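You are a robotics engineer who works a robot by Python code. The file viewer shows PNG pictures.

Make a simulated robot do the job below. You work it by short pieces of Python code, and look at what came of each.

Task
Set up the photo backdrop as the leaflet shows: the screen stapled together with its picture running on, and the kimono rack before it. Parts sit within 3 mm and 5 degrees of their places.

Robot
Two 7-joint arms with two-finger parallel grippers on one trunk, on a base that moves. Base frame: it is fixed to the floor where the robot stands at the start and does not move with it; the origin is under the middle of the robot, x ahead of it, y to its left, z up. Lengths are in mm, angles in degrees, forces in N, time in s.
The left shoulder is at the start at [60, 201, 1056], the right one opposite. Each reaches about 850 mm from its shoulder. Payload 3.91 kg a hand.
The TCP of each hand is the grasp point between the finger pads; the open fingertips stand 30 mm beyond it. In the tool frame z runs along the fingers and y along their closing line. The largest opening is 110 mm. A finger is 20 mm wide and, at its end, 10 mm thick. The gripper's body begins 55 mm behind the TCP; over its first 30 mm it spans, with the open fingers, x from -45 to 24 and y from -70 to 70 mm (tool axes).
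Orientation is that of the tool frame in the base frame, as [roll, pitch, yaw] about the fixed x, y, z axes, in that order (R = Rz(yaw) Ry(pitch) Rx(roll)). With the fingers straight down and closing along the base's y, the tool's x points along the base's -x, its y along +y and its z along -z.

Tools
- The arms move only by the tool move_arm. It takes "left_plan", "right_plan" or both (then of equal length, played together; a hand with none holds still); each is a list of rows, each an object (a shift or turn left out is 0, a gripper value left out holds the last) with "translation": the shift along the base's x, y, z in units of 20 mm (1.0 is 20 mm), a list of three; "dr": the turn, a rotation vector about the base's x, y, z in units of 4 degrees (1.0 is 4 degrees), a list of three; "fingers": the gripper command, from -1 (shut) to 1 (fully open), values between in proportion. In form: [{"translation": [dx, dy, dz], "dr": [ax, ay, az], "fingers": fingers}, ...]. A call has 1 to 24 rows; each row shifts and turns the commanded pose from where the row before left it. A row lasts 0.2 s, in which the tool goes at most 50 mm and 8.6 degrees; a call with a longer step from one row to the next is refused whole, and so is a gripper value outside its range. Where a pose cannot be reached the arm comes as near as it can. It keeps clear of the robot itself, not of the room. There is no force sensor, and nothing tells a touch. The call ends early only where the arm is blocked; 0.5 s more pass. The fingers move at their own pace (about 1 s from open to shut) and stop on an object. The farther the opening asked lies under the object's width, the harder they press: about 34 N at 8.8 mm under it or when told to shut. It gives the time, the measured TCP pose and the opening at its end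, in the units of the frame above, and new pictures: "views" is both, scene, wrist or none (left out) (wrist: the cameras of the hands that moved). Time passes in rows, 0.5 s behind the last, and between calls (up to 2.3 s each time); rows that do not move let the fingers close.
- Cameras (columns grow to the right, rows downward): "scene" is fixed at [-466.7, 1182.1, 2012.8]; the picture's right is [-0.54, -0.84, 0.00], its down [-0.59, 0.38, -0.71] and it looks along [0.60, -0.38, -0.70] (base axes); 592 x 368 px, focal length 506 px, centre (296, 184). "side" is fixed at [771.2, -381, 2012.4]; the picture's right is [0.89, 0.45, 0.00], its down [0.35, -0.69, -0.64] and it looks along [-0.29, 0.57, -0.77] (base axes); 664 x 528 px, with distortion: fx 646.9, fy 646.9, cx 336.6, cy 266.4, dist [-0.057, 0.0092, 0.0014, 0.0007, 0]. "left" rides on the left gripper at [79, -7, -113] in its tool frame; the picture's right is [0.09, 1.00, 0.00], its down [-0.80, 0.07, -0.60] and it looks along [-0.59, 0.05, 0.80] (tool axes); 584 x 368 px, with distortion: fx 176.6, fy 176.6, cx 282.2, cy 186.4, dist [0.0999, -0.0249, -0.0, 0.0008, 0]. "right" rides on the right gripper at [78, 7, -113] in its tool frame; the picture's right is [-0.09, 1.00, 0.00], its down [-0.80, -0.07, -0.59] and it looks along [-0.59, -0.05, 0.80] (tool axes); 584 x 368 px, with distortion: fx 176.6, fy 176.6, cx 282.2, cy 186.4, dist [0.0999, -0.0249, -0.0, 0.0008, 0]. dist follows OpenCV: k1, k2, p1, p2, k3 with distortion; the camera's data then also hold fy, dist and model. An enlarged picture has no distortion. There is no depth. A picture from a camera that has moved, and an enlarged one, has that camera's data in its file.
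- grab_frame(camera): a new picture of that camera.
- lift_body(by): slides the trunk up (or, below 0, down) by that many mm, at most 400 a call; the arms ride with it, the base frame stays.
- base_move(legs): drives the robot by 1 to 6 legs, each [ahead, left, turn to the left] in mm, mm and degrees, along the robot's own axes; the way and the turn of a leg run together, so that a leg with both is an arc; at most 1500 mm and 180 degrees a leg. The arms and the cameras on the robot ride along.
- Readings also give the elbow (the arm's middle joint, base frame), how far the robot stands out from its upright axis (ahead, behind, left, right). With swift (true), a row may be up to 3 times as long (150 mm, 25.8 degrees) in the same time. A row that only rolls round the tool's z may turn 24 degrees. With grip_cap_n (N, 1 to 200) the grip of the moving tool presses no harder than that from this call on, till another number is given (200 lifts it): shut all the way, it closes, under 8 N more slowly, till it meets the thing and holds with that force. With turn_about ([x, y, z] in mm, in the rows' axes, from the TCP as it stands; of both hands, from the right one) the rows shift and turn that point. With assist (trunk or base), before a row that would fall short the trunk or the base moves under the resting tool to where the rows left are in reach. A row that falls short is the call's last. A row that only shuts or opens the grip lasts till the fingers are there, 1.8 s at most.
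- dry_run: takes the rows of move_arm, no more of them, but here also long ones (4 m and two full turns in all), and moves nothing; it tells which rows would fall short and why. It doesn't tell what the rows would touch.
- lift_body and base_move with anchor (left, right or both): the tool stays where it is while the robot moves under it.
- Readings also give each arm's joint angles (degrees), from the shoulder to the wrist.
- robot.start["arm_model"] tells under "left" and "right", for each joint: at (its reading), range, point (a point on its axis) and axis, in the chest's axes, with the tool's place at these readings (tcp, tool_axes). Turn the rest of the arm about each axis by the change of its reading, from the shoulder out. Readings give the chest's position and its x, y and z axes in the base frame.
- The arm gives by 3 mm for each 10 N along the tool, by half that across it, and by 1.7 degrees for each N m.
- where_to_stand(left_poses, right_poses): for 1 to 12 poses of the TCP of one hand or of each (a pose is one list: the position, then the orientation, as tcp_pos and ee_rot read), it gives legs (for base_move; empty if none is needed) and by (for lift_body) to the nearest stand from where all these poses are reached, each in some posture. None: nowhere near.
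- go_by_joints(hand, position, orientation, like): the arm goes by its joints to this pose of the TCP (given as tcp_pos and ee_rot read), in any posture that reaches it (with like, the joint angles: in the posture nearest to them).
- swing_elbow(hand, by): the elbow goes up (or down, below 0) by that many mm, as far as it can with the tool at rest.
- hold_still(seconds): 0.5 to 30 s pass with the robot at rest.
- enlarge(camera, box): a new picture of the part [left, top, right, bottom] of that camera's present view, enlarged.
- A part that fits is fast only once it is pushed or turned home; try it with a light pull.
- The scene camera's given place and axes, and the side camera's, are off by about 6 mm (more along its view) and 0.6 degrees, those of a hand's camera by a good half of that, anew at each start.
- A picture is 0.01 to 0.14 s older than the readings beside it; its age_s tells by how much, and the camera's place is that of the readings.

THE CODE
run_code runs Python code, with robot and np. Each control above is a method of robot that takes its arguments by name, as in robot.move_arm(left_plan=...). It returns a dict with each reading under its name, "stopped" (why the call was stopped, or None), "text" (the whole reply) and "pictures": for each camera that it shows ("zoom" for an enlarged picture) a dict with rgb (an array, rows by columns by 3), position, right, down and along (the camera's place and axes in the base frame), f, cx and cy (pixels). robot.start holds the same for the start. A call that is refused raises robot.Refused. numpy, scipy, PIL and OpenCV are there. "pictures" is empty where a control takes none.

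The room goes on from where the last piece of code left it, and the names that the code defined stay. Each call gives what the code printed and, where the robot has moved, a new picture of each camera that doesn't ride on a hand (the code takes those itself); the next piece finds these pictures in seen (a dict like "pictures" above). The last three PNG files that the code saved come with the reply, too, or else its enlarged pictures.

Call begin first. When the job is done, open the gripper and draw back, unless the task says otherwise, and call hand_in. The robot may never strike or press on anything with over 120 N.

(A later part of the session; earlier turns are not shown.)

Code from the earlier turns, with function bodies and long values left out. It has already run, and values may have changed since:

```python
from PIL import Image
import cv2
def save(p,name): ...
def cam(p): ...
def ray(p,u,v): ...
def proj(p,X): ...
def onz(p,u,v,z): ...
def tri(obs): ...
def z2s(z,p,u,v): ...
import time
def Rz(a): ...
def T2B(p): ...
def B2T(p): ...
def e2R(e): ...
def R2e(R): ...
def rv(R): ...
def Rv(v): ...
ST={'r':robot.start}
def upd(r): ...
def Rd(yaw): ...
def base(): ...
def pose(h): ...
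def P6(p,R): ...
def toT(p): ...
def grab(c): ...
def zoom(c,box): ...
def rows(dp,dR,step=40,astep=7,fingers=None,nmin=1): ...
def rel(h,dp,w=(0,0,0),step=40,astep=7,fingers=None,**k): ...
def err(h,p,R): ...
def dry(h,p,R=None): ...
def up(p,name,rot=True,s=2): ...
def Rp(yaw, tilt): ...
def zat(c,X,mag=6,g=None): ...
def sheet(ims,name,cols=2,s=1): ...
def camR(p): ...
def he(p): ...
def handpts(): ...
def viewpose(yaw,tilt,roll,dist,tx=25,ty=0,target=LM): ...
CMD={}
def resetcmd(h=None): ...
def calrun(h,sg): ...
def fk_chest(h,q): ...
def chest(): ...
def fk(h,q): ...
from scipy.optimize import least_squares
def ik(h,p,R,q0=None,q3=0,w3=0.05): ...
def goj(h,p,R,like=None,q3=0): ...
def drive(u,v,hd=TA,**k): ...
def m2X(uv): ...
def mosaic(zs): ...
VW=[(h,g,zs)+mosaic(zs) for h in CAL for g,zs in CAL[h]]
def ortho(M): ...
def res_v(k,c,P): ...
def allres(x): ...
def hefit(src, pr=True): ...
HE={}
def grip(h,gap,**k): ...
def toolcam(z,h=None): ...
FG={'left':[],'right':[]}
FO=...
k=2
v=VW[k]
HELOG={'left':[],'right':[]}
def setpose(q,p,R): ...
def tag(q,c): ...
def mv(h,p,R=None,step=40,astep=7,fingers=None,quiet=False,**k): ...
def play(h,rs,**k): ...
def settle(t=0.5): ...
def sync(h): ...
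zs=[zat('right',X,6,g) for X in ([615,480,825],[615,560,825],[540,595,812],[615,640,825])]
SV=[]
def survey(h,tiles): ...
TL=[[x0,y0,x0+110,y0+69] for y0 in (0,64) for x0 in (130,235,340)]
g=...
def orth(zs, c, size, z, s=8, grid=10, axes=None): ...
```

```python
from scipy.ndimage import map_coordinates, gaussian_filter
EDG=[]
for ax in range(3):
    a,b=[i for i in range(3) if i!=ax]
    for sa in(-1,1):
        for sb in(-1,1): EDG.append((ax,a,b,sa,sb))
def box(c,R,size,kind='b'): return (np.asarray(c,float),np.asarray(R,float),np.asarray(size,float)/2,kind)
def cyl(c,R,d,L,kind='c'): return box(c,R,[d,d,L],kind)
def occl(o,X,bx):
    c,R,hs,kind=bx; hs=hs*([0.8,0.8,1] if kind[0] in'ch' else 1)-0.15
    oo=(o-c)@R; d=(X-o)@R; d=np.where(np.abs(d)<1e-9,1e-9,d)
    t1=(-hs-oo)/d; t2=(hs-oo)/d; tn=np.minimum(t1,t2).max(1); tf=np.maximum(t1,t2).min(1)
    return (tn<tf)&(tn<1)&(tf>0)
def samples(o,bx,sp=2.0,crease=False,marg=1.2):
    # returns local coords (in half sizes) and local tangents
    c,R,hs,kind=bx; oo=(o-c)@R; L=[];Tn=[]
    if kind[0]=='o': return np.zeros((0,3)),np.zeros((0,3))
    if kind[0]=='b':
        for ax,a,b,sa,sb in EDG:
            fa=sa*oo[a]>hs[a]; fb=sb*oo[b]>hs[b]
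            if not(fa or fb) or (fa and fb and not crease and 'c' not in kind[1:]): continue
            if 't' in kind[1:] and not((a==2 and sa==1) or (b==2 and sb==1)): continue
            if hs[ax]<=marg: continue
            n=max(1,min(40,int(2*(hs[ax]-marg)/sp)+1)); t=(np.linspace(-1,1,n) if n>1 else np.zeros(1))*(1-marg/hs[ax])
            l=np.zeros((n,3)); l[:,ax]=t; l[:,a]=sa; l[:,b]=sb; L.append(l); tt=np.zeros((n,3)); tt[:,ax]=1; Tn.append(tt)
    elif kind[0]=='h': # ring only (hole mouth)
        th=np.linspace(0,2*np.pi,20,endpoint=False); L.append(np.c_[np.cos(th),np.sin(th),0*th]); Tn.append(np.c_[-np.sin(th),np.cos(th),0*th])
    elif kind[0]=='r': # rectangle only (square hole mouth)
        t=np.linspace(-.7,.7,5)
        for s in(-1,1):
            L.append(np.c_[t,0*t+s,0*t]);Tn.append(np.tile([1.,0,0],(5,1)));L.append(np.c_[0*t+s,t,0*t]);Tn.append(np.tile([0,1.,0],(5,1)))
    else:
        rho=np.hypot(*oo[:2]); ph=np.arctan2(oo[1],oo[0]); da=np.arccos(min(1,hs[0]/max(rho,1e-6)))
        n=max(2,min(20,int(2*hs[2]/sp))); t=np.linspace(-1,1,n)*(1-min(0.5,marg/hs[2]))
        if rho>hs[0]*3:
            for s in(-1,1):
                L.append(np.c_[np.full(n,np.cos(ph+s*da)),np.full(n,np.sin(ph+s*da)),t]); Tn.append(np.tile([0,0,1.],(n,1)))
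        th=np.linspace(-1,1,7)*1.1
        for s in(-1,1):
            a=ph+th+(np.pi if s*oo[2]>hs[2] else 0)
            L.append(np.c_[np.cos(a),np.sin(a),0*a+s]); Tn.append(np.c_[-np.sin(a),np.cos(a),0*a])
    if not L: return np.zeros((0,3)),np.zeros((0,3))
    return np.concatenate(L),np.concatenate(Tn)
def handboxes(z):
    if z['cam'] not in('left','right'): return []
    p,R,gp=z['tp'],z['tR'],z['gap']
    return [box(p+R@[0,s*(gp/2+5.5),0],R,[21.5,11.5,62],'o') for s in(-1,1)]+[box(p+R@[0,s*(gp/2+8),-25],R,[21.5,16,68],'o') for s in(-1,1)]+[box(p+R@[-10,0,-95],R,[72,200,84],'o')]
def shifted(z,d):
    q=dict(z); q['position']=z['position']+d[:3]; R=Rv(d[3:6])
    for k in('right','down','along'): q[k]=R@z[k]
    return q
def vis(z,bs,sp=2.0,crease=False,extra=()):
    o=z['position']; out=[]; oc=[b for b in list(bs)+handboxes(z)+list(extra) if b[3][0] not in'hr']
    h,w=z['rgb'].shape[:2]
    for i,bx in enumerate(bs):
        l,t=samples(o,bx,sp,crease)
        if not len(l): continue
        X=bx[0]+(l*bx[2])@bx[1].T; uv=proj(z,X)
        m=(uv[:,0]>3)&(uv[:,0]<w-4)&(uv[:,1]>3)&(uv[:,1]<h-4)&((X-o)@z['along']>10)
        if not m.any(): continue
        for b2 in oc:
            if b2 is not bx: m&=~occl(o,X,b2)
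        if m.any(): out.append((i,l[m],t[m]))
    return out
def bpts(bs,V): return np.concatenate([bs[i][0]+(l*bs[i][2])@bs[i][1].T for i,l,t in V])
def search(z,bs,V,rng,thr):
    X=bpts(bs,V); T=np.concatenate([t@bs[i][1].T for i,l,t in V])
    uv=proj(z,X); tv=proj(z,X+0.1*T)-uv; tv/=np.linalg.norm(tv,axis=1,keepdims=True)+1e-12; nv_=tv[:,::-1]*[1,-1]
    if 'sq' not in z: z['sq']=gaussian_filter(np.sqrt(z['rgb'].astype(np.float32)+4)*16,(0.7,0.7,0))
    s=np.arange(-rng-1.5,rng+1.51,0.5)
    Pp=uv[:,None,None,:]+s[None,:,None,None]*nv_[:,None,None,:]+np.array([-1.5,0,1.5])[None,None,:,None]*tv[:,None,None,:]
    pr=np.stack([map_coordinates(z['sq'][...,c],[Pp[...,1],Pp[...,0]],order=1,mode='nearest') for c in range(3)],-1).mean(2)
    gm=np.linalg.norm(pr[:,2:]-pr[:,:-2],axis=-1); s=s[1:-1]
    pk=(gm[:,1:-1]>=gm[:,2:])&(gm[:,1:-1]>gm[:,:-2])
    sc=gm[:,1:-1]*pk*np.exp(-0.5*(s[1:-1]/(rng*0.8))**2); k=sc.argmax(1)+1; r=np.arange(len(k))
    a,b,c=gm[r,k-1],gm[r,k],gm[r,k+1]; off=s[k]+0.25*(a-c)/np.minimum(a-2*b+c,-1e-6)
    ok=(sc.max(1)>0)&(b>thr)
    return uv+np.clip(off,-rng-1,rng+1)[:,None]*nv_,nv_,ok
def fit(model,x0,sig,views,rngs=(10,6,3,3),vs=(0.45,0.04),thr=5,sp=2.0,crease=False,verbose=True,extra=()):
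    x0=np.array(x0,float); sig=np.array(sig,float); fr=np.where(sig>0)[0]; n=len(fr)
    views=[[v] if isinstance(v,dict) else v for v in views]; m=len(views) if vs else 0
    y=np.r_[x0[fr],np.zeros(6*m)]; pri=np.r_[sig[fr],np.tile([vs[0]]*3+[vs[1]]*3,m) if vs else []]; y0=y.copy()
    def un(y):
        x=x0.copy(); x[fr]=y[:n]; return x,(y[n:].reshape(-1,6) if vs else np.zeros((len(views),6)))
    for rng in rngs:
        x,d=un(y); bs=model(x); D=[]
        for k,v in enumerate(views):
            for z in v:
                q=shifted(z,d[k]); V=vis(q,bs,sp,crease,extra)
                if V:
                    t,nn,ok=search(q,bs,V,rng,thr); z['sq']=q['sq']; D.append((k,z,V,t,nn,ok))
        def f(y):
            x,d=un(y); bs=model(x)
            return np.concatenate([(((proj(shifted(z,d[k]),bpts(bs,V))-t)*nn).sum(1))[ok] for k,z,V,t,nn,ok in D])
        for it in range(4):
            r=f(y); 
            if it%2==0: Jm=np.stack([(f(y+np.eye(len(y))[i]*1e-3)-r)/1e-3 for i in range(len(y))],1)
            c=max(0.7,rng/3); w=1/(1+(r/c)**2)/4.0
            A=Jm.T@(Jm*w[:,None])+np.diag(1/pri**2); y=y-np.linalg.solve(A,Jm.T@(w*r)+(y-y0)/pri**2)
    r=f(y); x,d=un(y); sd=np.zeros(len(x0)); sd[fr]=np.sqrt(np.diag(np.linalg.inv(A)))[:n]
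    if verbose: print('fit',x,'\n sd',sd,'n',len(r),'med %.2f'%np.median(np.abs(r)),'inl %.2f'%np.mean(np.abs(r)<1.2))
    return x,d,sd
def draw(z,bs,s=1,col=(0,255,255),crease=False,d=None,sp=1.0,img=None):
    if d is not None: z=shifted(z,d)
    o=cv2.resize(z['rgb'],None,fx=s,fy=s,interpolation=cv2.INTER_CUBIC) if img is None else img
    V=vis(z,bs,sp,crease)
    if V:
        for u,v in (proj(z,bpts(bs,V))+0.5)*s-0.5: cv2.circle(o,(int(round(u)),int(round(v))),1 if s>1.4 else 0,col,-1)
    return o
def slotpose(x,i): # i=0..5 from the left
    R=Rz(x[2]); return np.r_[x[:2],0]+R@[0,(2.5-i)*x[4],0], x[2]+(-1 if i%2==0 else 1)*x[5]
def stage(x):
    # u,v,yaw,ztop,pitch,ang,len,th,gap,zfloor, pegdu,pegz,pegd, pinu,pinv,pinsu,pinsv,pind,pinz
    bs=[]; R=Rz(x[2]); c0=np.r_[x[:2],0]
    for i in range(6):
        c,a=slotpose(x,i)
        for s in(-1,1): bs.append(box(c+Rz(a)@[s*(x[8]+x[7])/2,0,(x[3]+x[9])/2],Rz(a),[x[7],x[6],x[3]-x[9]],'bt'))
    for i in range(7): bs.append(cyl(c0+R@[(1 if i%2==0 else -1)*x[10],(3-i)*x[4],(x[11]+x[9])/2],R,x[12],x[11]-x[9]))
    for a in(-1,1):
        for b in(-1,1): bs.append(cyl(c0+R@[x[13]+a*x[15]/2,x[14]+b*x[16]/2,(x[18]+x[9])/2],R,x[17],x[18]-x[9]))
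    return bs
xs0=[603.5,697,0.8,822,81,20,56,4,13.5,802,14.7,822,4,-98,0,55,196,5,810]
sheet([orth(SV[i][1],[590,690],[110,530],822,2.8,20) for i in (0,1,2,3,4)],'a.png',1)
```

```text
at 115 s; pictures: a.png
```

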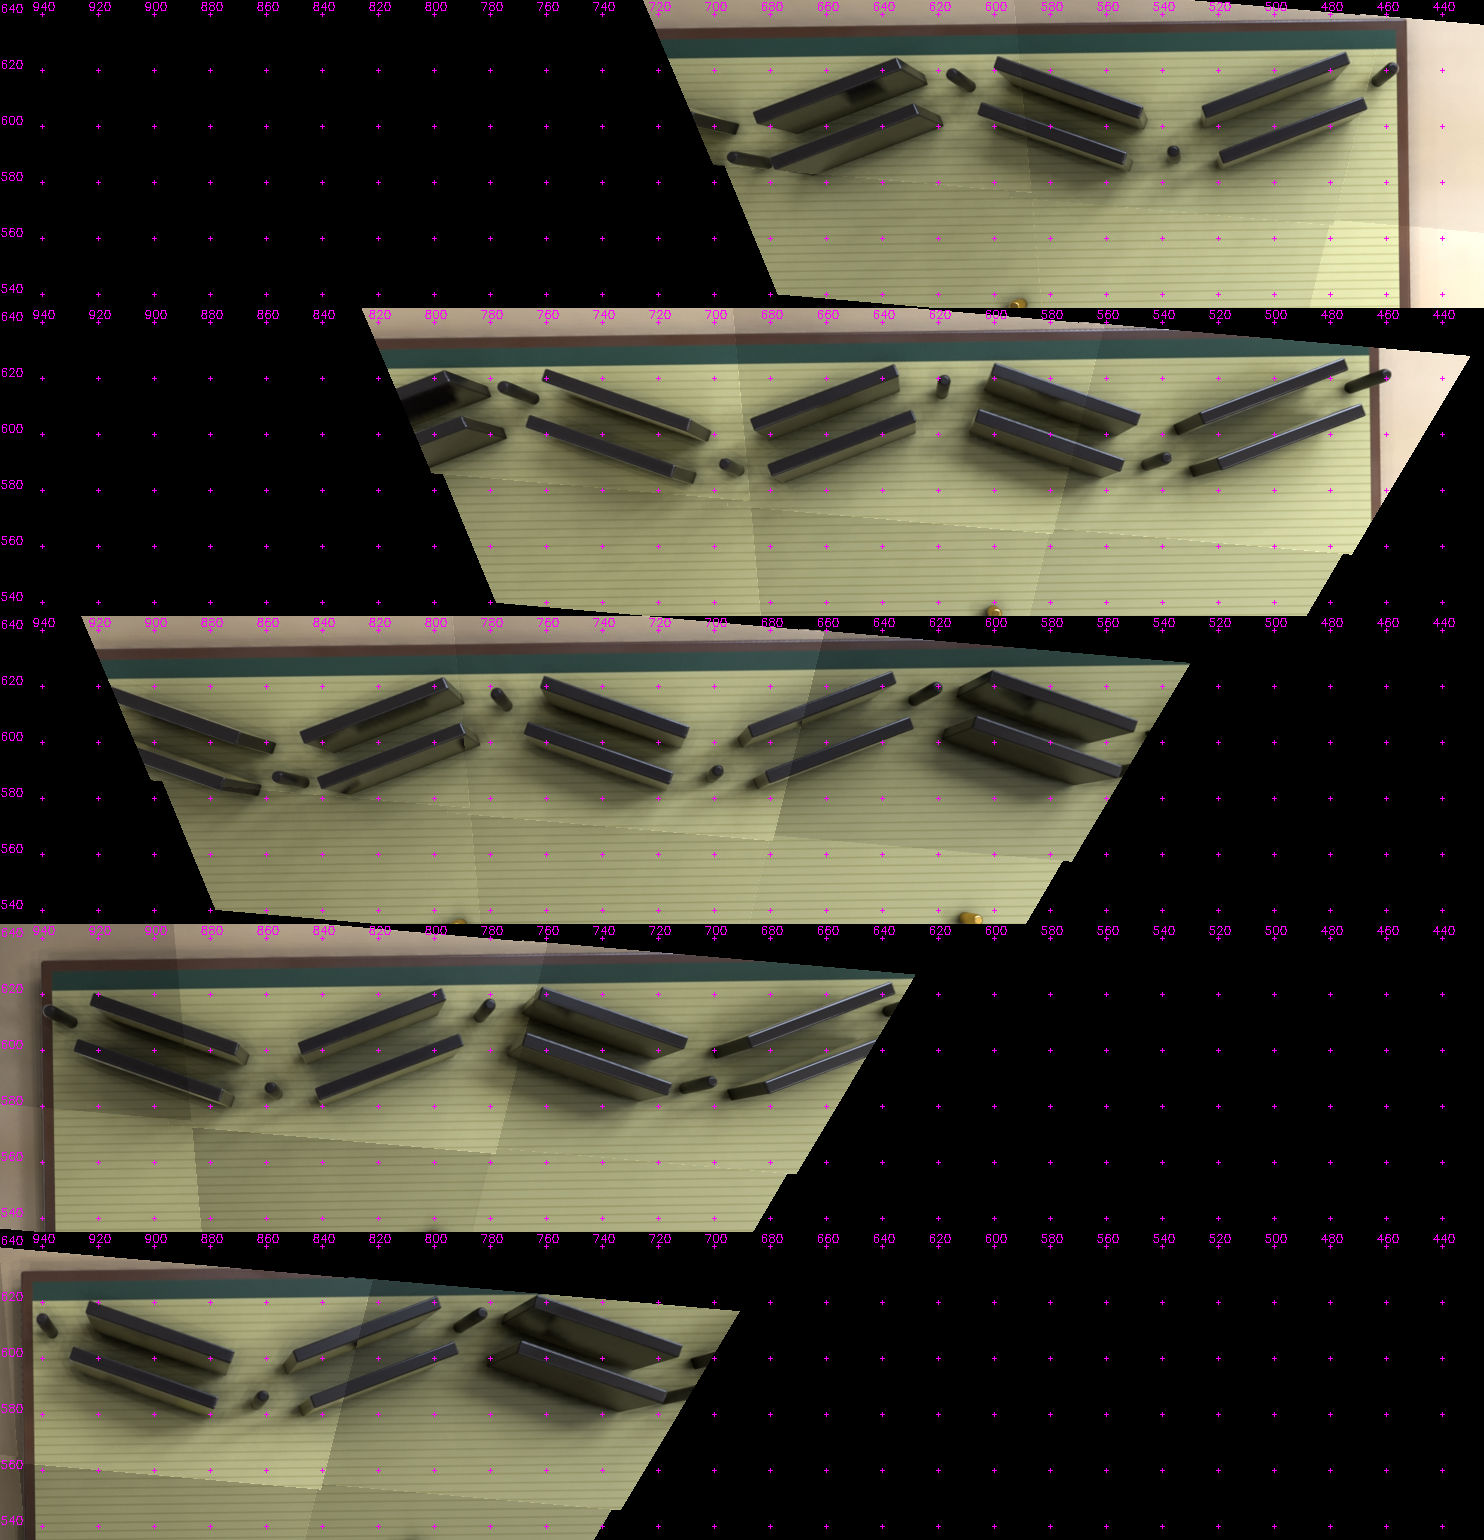

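```python
xs0=[603.6,698.3,0.7,821,80.5,20,54,4,13.3,799,14.7,819,4,-96,0,54,197,5,808]
sg=[2,2,1,2,1,1,2,0.5,0.7,3,1,3,0.5,3,2,2,3,0.5,3]
t=time.time()
xs,ds,sd=fit(stage,xs0,sg,[v[1] for v in SV],rngs=(12,8,5,3,2),crease=True,sp=3)
print(ds,time.time()-t)
bs=stage(xs)
sheet([draw(SV[k][1][j],bs,1.3,d=ds[k],crease=True,sp=2) for k,j in ((0,4),(1,4),(2,1),(3,4),(5,1),(7,1))],'a.png')
```

```text
fit [604.7  698.4    0.75 819.58  80.81  20.    55.73   4.72  12.87 796.75  14.71 815.12   4.59 -98.04  -0.06  52.23 200.03   4.81 804.21] 
 sd [0.2  0.18 0.02 0.36 0.11 0.04 0.15 0.03 0.04 0.4  0.03 0.39 0.05 0.15 0.06 0.16 0.28 0.08 0.46] n 2345 med 0.30 inl 0.88
[[ 0.15  0.26 -0.03  0.   -0.   -0.01]
 [-0.13  0.14 -0.33  0.    0.01  0.  ]
 [-0.58  0.2   0.27 -0.    0.02  0.01]
 [ 0.46  0.37 -0.02  0.03 -0.01 -0.01]
 [ 0.2  -0.52  0.49 -0.02 -0.01  0.01]
 [ 0.04 -0.29  0.04 -0.01 -0.   -0.  ]
 [-0.33  0.06 -0.2   0.    0.01  0.01]
 [ 0.12 -0.23  0.08 -0.01 -0.   -0.  ]] 12.013533115386963
at 115 s; pictures: a.png
```

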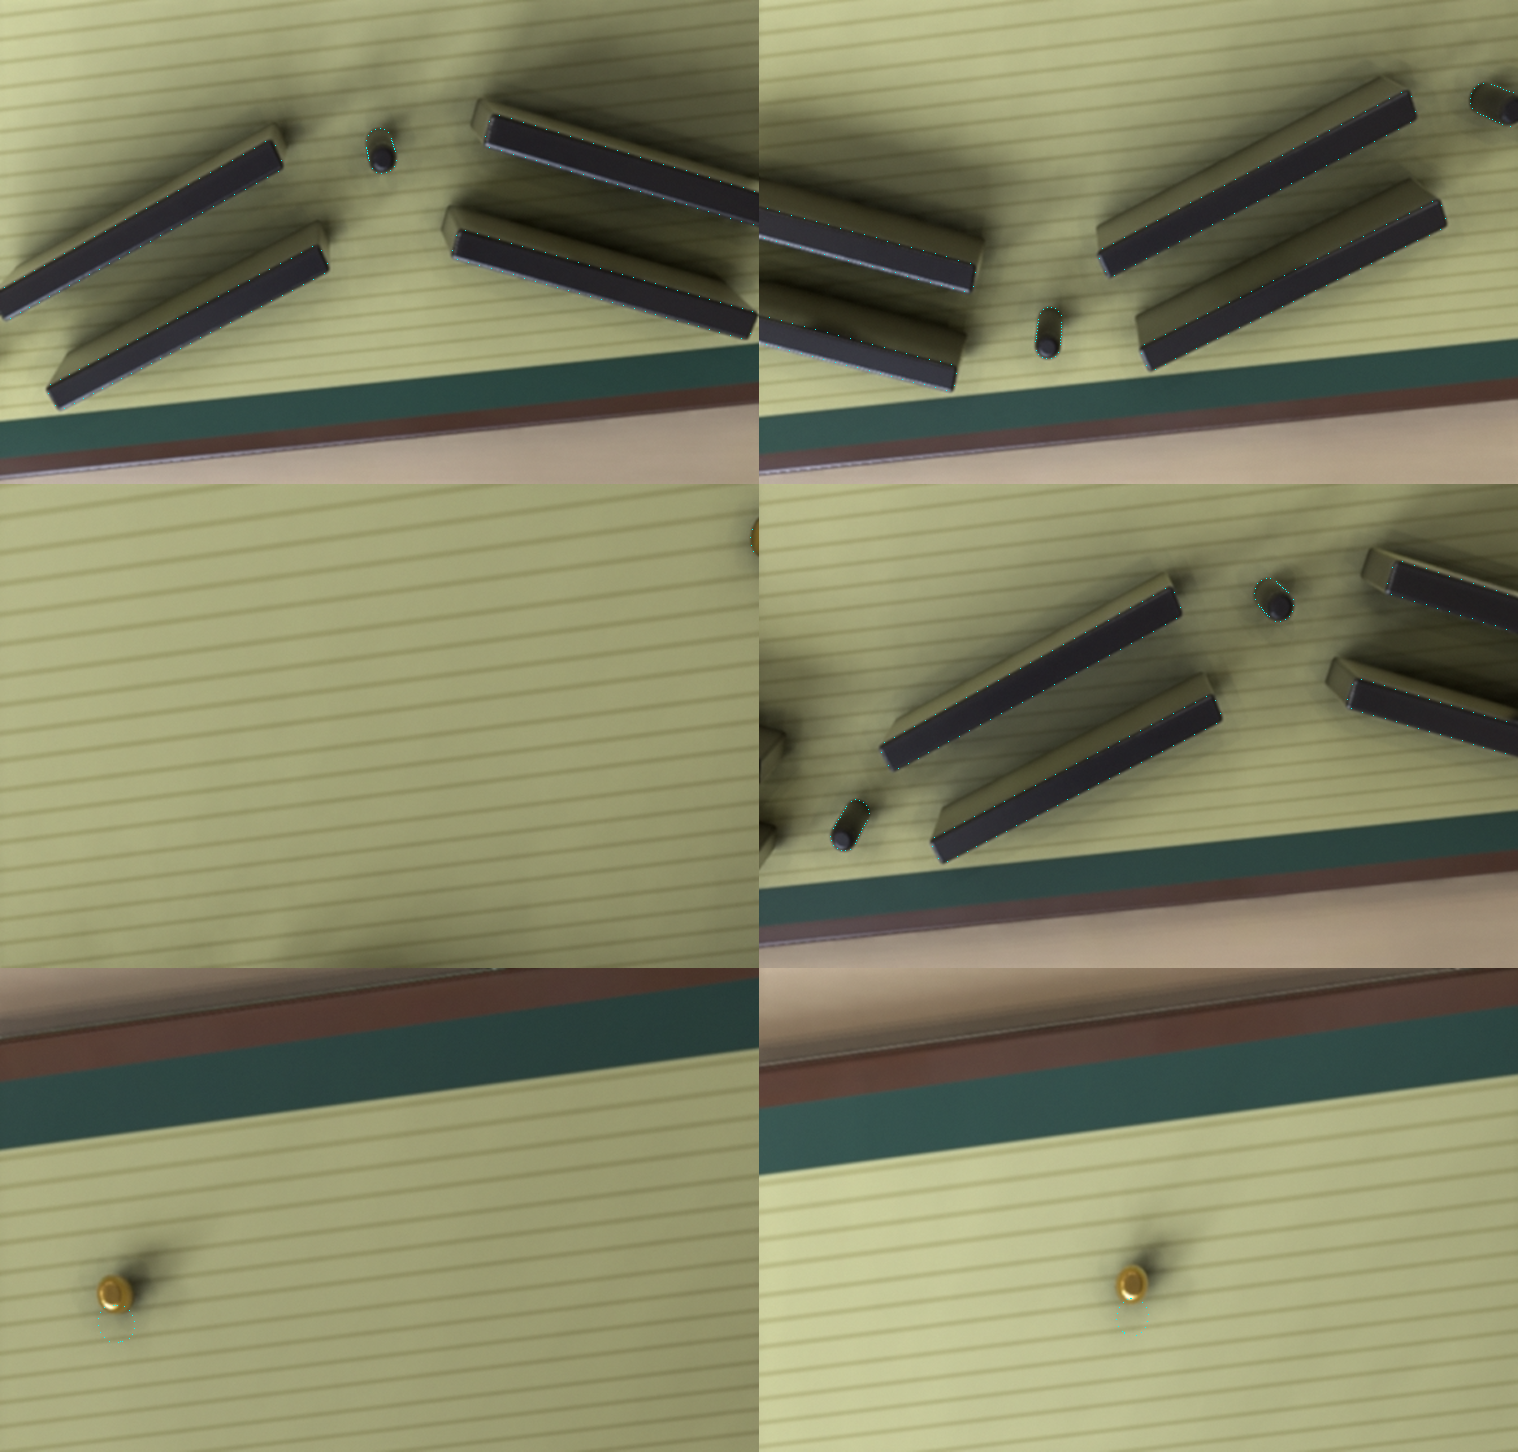

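```python
x1=xs.copy(); x1[13]=-100.2; x1[15]=56.3; x1[18]=806
xs,ds,sd=fit(stage,x1,sg,[v[1] for v in SV],rngs=(6,4,3,2),crease=True,sp=3)
bs=stage(xs)
sheet([draw(SV[k][1][j],bs,1.3,d=ds[k],crease=True,sp=2) for k,j in ((5,4),(7,4),(5,1),(7,1))],'a.png')
mv('right',[480,560,1200],Rp(0,0))
drive(105,300); sync('right'); sync('left')
for p,R in (([700,130,1160],Rp(0,0)),([760,130,1045],Rp(90,0)),([760,130,1120],Rp(90,0)),([760,130,1120],Rp(-90,0))):
    print(p,ik('right',np.array(p,float),R),dry('right',p,R))
```

```text
fit [ 604.76  698.43    0.75  819.32   80.9    20.     55.82    4.75   12.85  796.44   14.73  814.81    4.6  -100.02   -0.04   56.02  200.25    4.84
  803.88] 
 sd [0.2  0.18 0.02 0.36 0.11 0.04 0.15 0.03 0.04 0.39 0.03 0.38 0.05 0.15 0.06 0.13 0.28 0.07 0.44] n 2393 med 0.29 inl 0.88
right at [ 480.33  558.92 1199.5 ] err [ 0.33 -1.08 -0.5 ] [-0.1  0.1  0.2] q [-12.   5.  -3.  97. -20.  82.  13.]
base (array([103.61, 300.17]), 19.9)
[700, 130, 1160] (array([-11.31,  44.42,   0.  ,  51.8 , -19.71,  88.03,  12.86]), 3.351357127684552e-12) every row is in reach
[760, 130, 1045] (array([ -6.46,  60.71,   0.  ,  41.43, -20.24,  80.82, -79.62]), 3.728965301920657e-12) every row is in reach
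[760, 130, 1120] (array([ -8.9 ,  59.52,   0.  ,  30.72, -19.88,  92.83, -81.42]), 1.0324292940066528e-12) every row is in reach
[760, 130, 1120] (array([ -8.89,  59.55,  -0.  ,  30.66, -19.88,  92.86,  98.56]), 2.6972257840983287e-13) every row is in reach
at 120 s; pictures: scene, side, a.png
```

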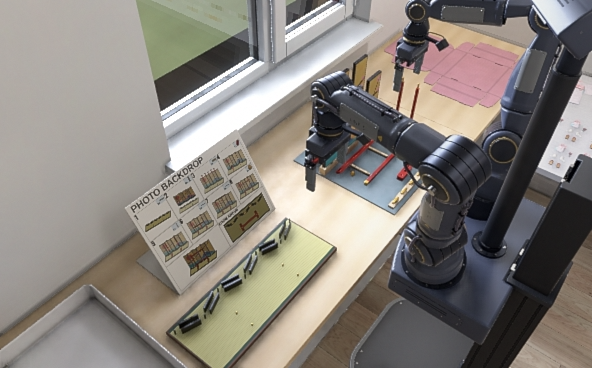

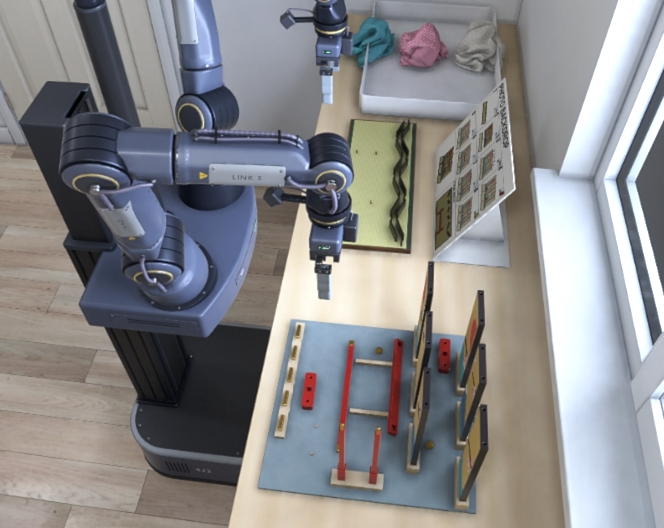

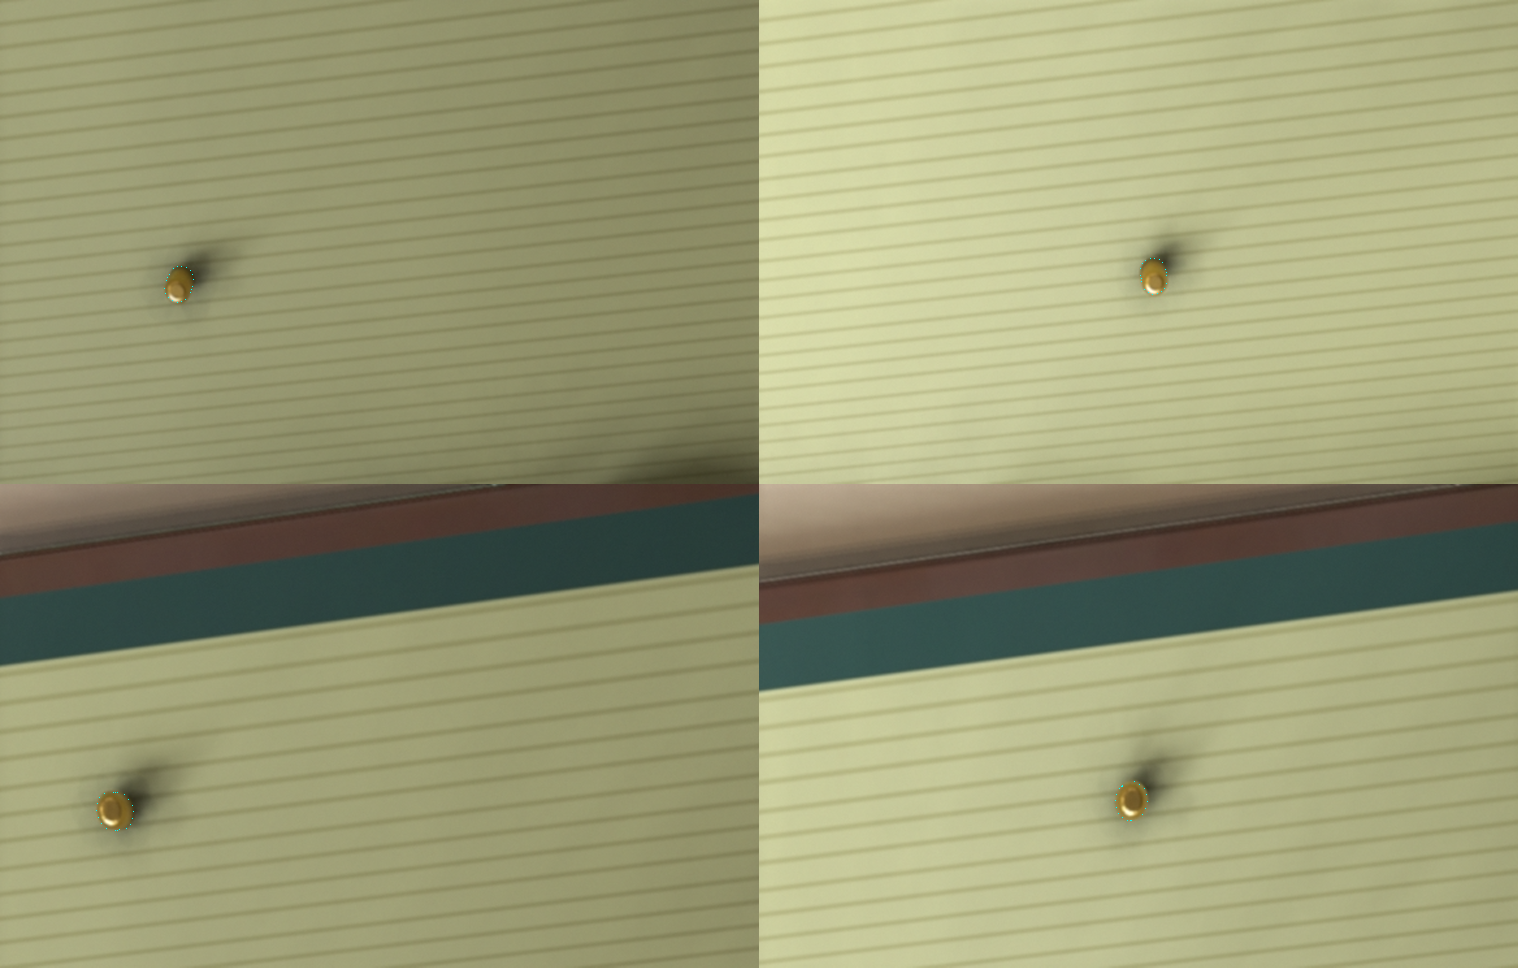

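```python
xs[[3,4,9,11,15,16,18]]=[819.55,80.81,796.7,815.1,56,200,804.2]; STG=xs.copy()
PV=[]
TL2=[[x0,y0,x0+130,y0+82] for y0 in (40,118) for x0 in (100,225,350)]
for p in ([690,160,1130],[755,110,1120],[750,0,1120],[690,20,1130],[620,60,1130]):
    mv('right',p,Rp(0,0),quiet=True); PV.append(survey('right',TL2))
sheet([orth(PV[i][1],[720,60],[160,380],1040,3.6,20) for i in (0,1,3)],'a.png',1)
up(PV[1][0],'b.png')
```

```text
at 129 s; pictures: scene, side, a.png, b.png
```

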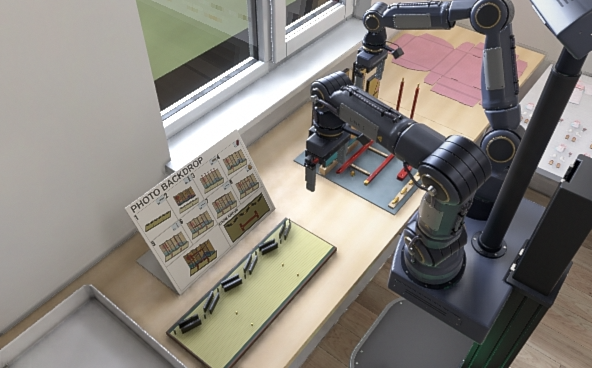

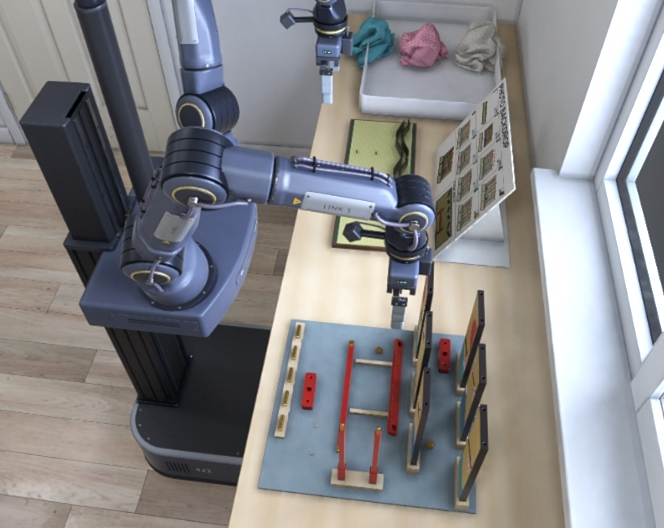

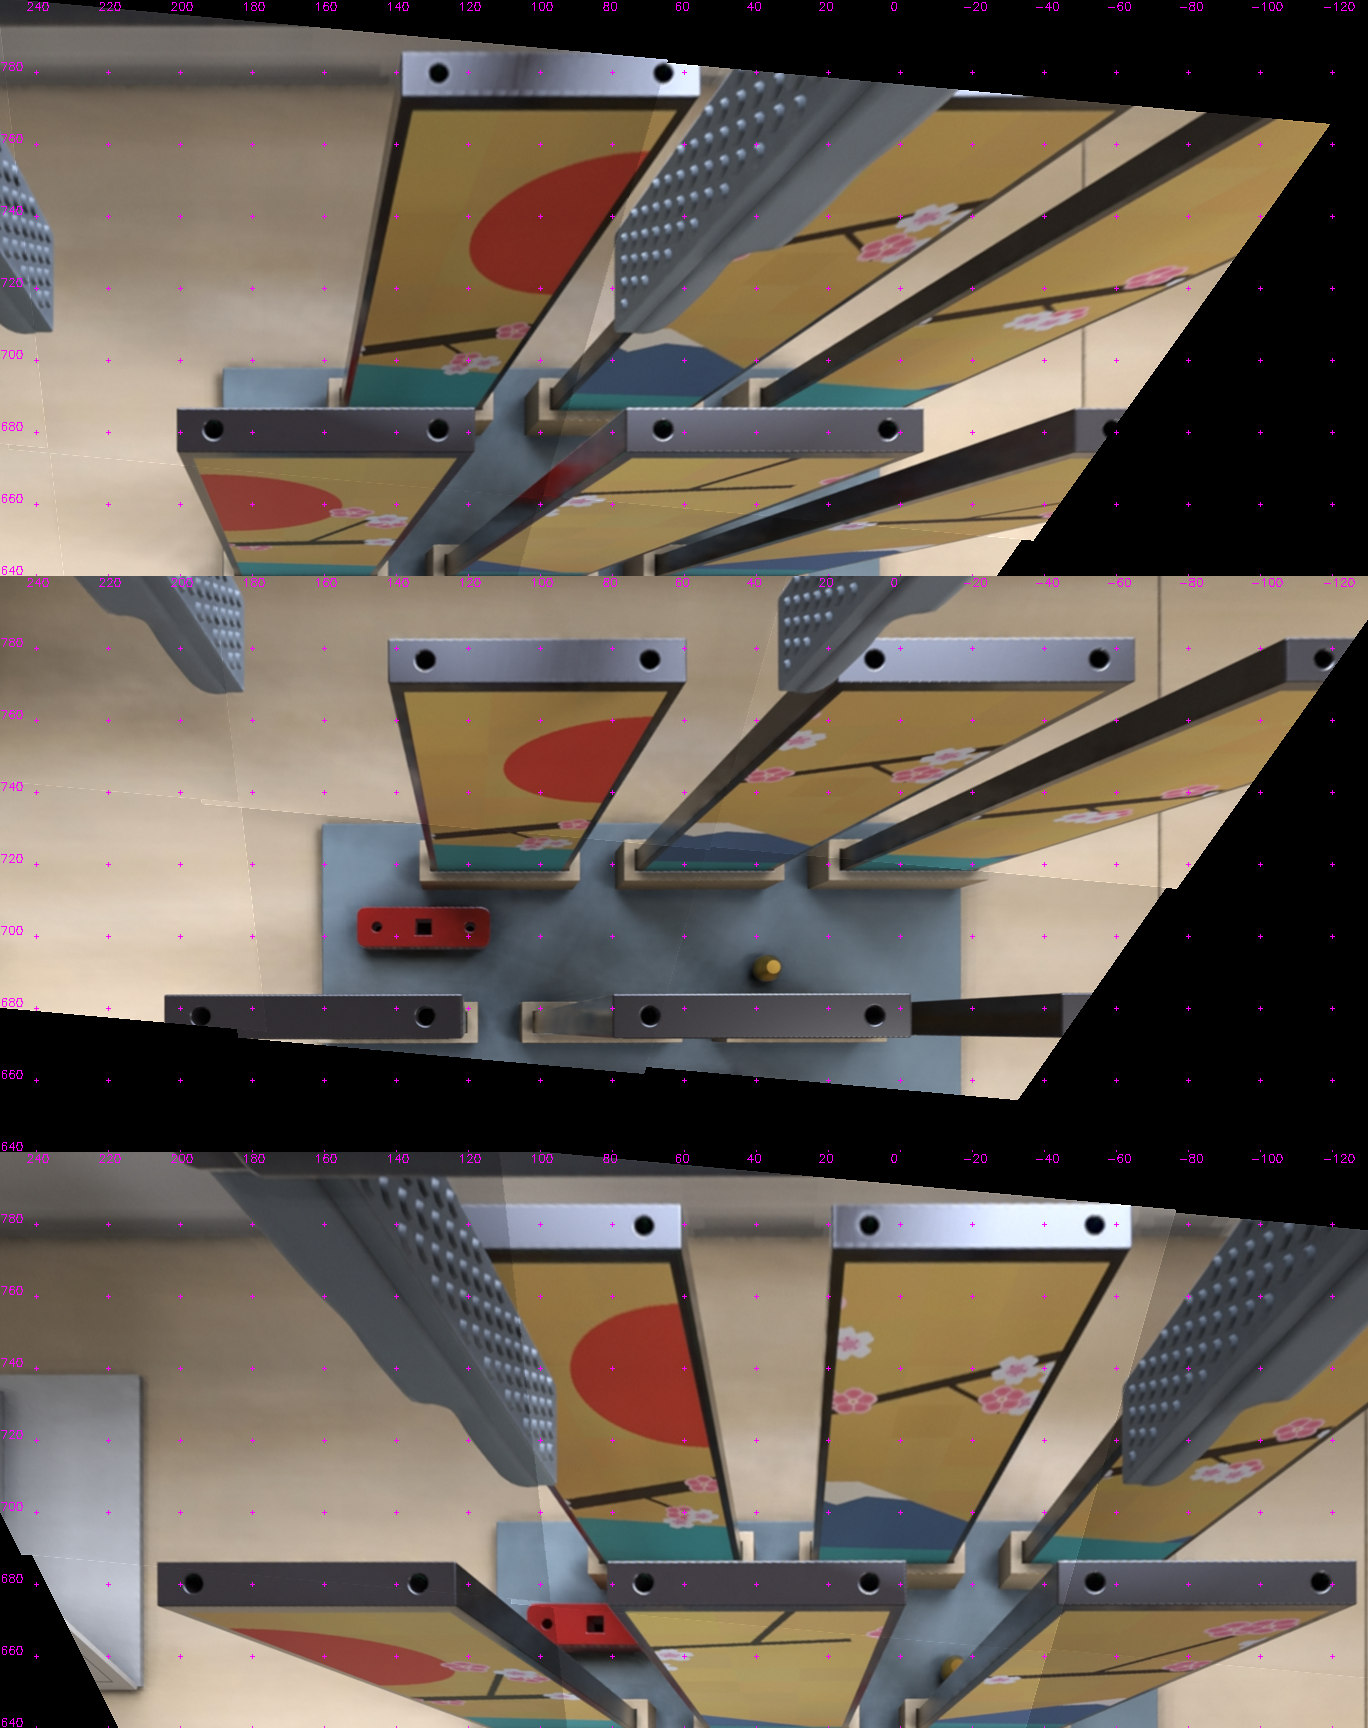

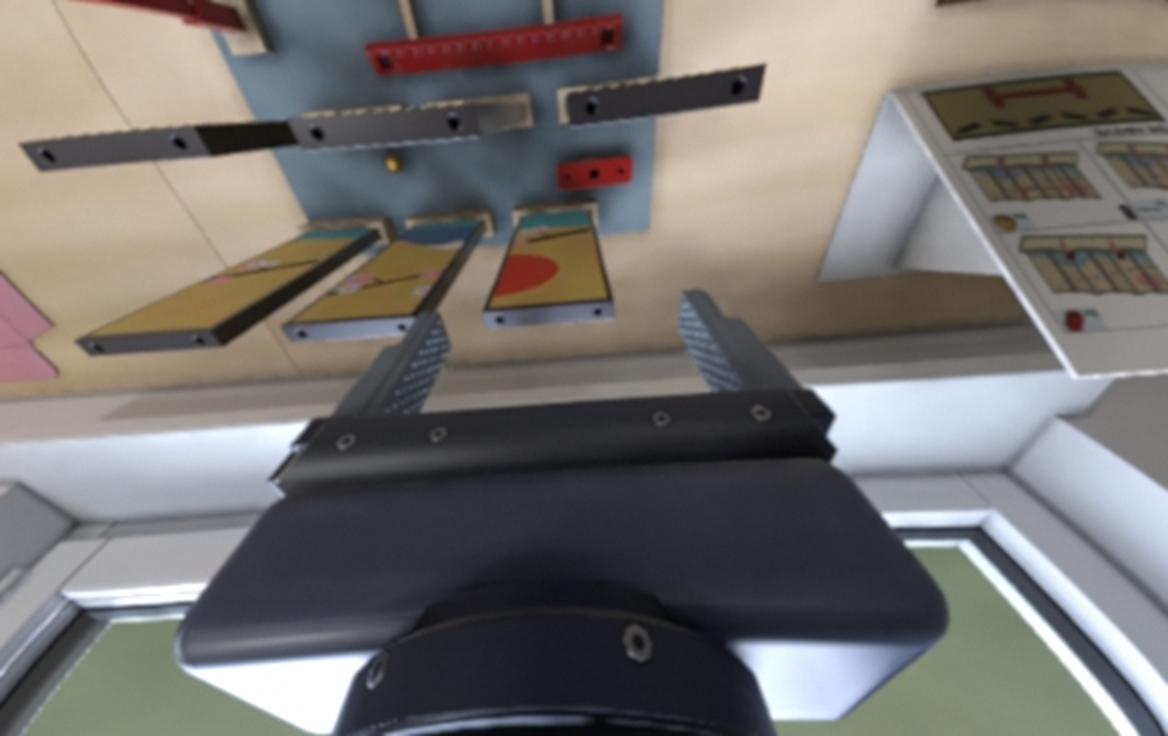

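```python
PAN0={1:(773,100),2:(678,160),3:(773,-140),4:(678,-80),5:(773,-20),6:(678,40)}
def panelbs(top,R,W=80,T=12,H=250,hd=5.4,vis_h=None,hs=60):
    # top: centre of top face; R: x=normal, y=width, z=up
    Hh=vis_h or H
    return [box(top-R[:,2]*Hh/2,R,[T,W,Hh],'b')]+[cyl(top+s*hs/2*R[:,1],R,hd,0.01,'h') for s in(-1,1)]
def panels(x):
    bs=[]
    for i in range(6):
        y=x[5+5*i:10+5*i]; bs+=panelbs(np.r_[y[:2],x[0]],Rv([y[3],y[4],0])@Rz(y[2]),x[1],x[2],hd=x[3],vis_h=225,hs=x[4])
    return bs
x0=np.r_[1048.3,80,12,5.4,60,np.concatenate([[*PAN0[i],0,0,0] for i in range(1,7)])]
xp,dp,sd=fit(panels,x0,np.r_[2,1,0.5,0.5,1,np.tile([2,2,0.5,0.5,0.5],6)],[v[1] for v in PV],rngs=(8,5,3,2),sp=4,verbose=False)
print(xp[:5],sd[:10]);print(xp[5:].reshape(6,5));print(dp)
bs=panels(xp)
sheet([draw(PV[k][1][j],bs,1.3,d=dp[k],sp=2) for k,j in ((0,1),(0,4),(1,1),(1,4),(2,3),(3,1))],'a.png')
```

```text
[1051.66   77.72   11.44    4.78   59.1 ] [0.36 0.12 0.05 0.04 0.11 0.31 0.23 0.12 0.05 0.05]
[[ 770.48   99.86    0.16   -0.08    0.29]
 [ 676.74  158.83    0.12   -0.23    0.14]
 [ 770.56 -136.24    0.35    0.46    0.3 ]
 [ 677.14  -77.42    0.13    0.5     0.19]
 [ 770.65  -18.34    0.23    0.28    0.37]
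 [ 677.04   40.71    0.08    0.1     0.17]]
[[-0.03 -1.14 -0.28 -0.1  -0.01  0.04]
 [-0.46 -1.66  0.58 -0.1   0.08 -0.06]
 [ 0.02  1.13 -0.03  0.07  0.03 -0.02]
 [ 0.47  1.16 -0.56  0.08 -0.04  0.02]
 [ 0.53  0.13  0.13  0.02 -0.1   0.01]]
at 129 s; pictures: a.png
```

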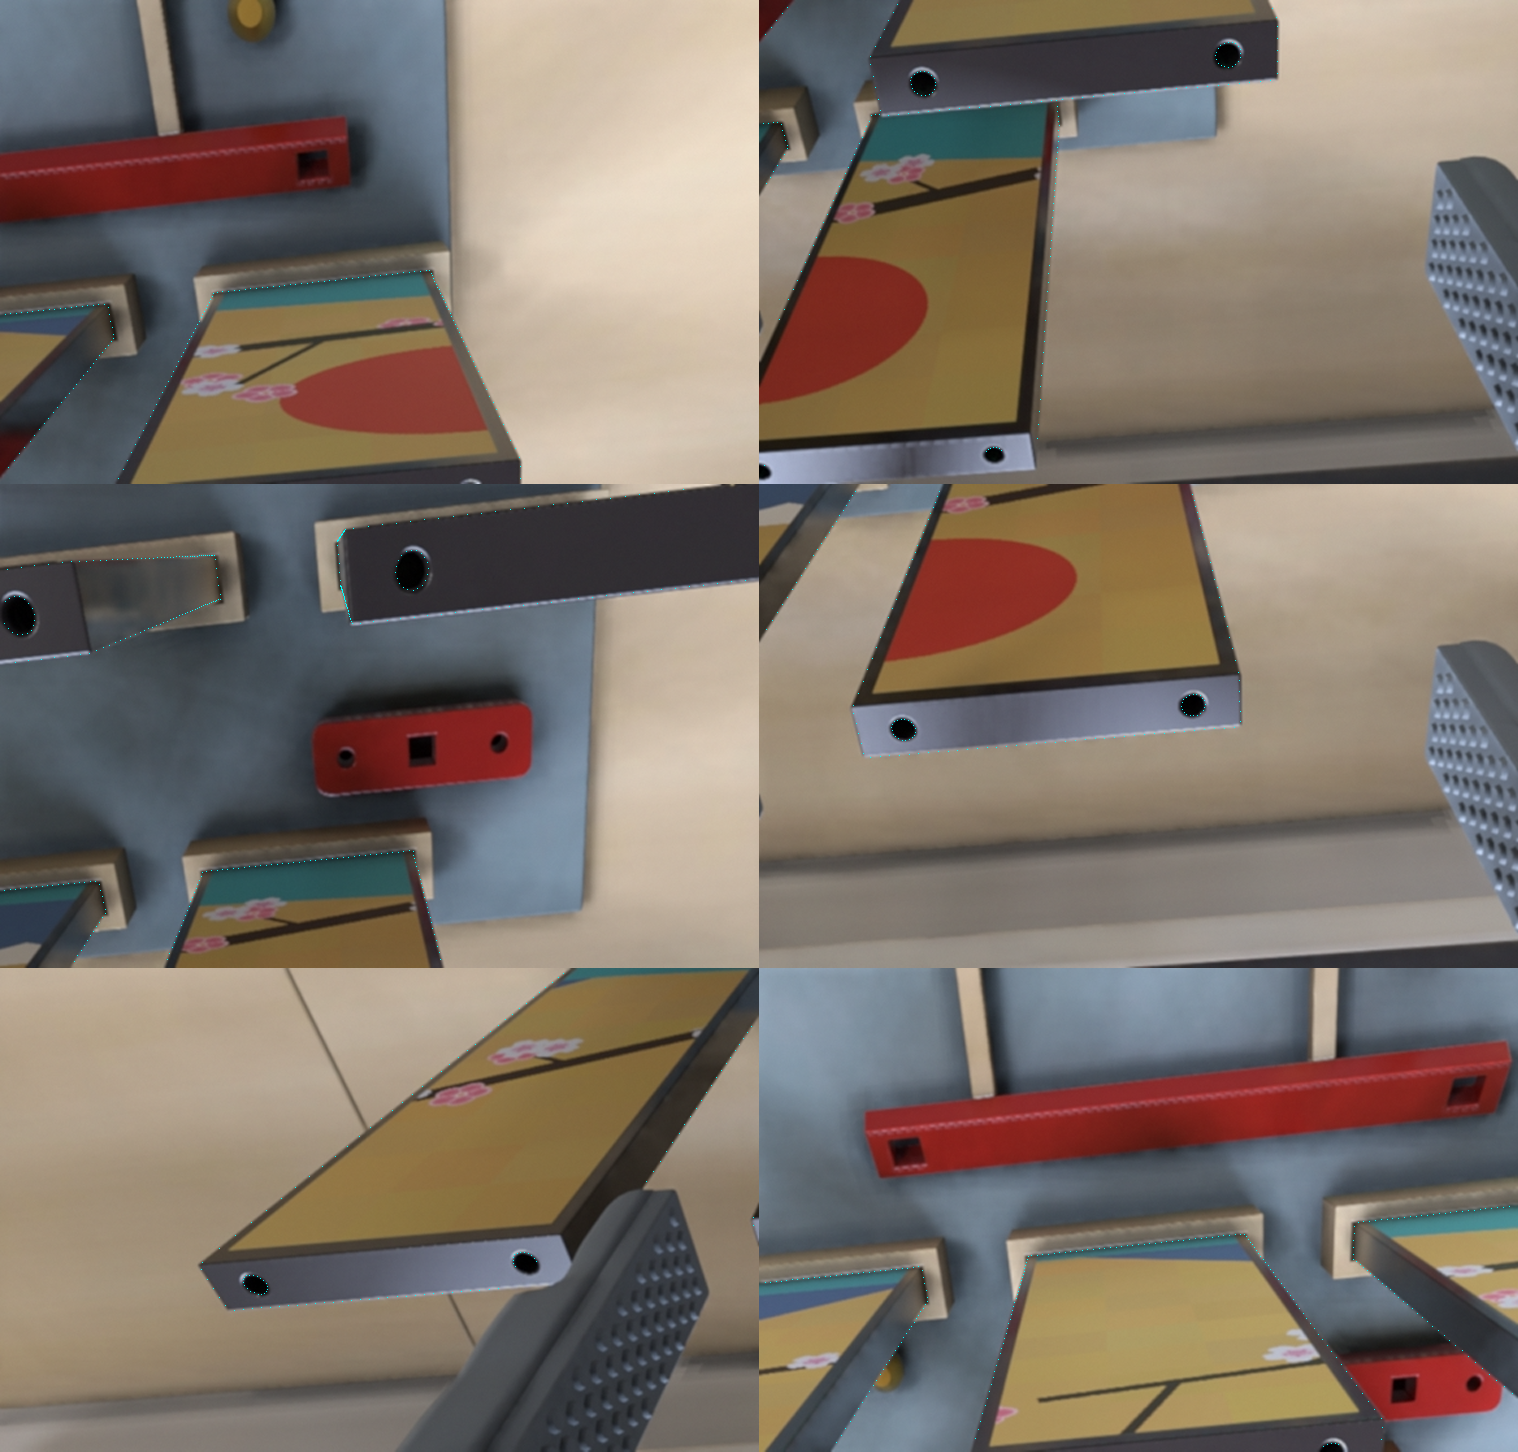

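```python
def panels(x):
    bs=[]
    for i in range(6):
        y=x[6+5*i:11+5*i]; bs+=panelbs(np.r_[y[:2],x[0]],Rv([y[3],y[4],0])@Rz(y[2]),x[1],x[2],hd=x[3],vis_h=x[5],hs=x[4])
    return bs
x0=np.r_[1048.3,79,11.8,4.9,60,230,np.concatenate([[*PAN0[i],0,0,0] for i in range(1,7)])]
xp,dp,sd=fit(panels,x0,np.r_[2,1,0.5,0.5,1,10,np.tile([2,2,0.5,0.5,0.5],6)],[v[1] for v in PV],rngs=(8,5,3,2),sp=4,verbose=False)
print(xp[:6],sd[:11]);print(xp[6:].reshape(6,5));print(dp)
for h in HELOG: print(h,len(HELOG[h]),np.mean([e[0] for e in HELOG[h]],0) if HELOG[h] else None,np.mean([e[1] for e in HELOG[h]],0),rv(HE[h]['Rn']))
```

```text
[1048.34   79.36   11.45    4.81   59.98  234.2 ] [0.5  0.19 0.06 0.04 0.15 0.76 0.4  0.23 0.11 0.04 0.05]
[[ 772.92  100.25    0.2    -0.01    0.02]
 [ 677.62  160.18    0.17   -0.06    0.02]
 [ 773.06 -139.88    0.09    0.     -0.02]
 [ 677.89  -79.91   -0.02    0.07   -0.  ]
 [ 773.14  -19.85    0.07    0.02    0.03]
 [ 677.81   40.18    0.05    0.01    0.02]]
[[-0.34  0.14 -0.11 -0.02  0.01  0.07]
 [ 0.23 -1.15  0.47 -0.04  0.02 -0.04]
 [ 0.51  0.3  -0.18  0.   -0.03 -0.04]
 [ 0.2   0.56 -0.52  0.04 -0.03 -0.  ]
 [-0.57  0.11  0.34  0.    0.03  0.  ]]
left 1 [  78.39   -5.78 -113.45] [-29.3  -26.87  81.87] [-29.45 -26.98  81.88]
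right 15 [  77.49    6.29 -112.83] [-27.55 -30.18  91.55] [-27.62 -30.11  91.53]
at 129 s; pictures: none, as the robot has not moved
```

```python
HE['right']['pn']=np.array([77.7,6.4,-112.7]); HE['right']['Rn']=Rv([-27.57,-30.16,91.54])
PAN={1:(773,100.2),2:(677.8,160.1),3:(773.1,-139.9),4:(677.9,-79.9),5:(773.1,-19.9),6:(677.8,40.1)}
PTOP=1048.3; ONMAT=[1,2,3,4,5,6]
def matpanels(): return [b for i in ONMAT for b in panelbs(np.r_[PAN[i],PTOP],Rz(0.08),79.4,11.5,hd=4.8,vis_h=234.2)]
def shots(h,pts,mag=5.9):
    g=grab(h); return g,[zat(h,X,mag,g) for X in pts]
def loc(h,zs,bs,rngs=(10,5,3,2),vs=(1.5,0.05),setc=True,extra=(),**k):
    x,d,sd=fit(lambda x:bs,[0.],[0],[zs],rngs=rngs,vs=vs,verbose=False,extra=extra,**k); d=d[0]
    p=zs[0]['position']+d[:3]; R=Rv(d[3:])@zs[0]['tR']; p=p-R@HE[h]['p']
    for z in zs: setpose(z,p,R)
    print('loc',p,'d',d,'vs cmd',p-CMD[h][0],rv(R@CMD[h][1].T))
    if setc: CMD[h]=[p.copy(),R.copy()]
    return p,R
mv('right',[640,100,1130],Rp(90,0)); grip('right',45)
mv('right',[773,100,1095],Rp(90,0)); settle()
g,zs=shots('right',[[773,75,1048],[773,125,1048],[773,20,1048],[678,130,1048]],4.5)
bs=matpanels(); loc('right',zs,bs)
sheet([draw(z,bs,1.3,sp=2) for z in zs],'a.png')
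```

```text
right at [ 638.76  102.73 1130.1 ] err [-1.24  2.73  0.1 ] [-0.   0.1  0.2] q [  0.  33.  14.  75. -28.  79. -71.]
right at [ 772.85  103.62 1095.9 ] err [-0.15  3.62  0.9 ] [0.1 0.2 0.2] q [ -2.  62.  12.  29. -30.  93. -82.]
loc [ 773.06  101.59 1096.79] d [0.64 0.68 0.14 0.02 0.03 0.04] vs cmd [0.06 1.59 1.79] [0.08 0.17 0.26]
at 135 s; pictures: scene, side, a.png
```

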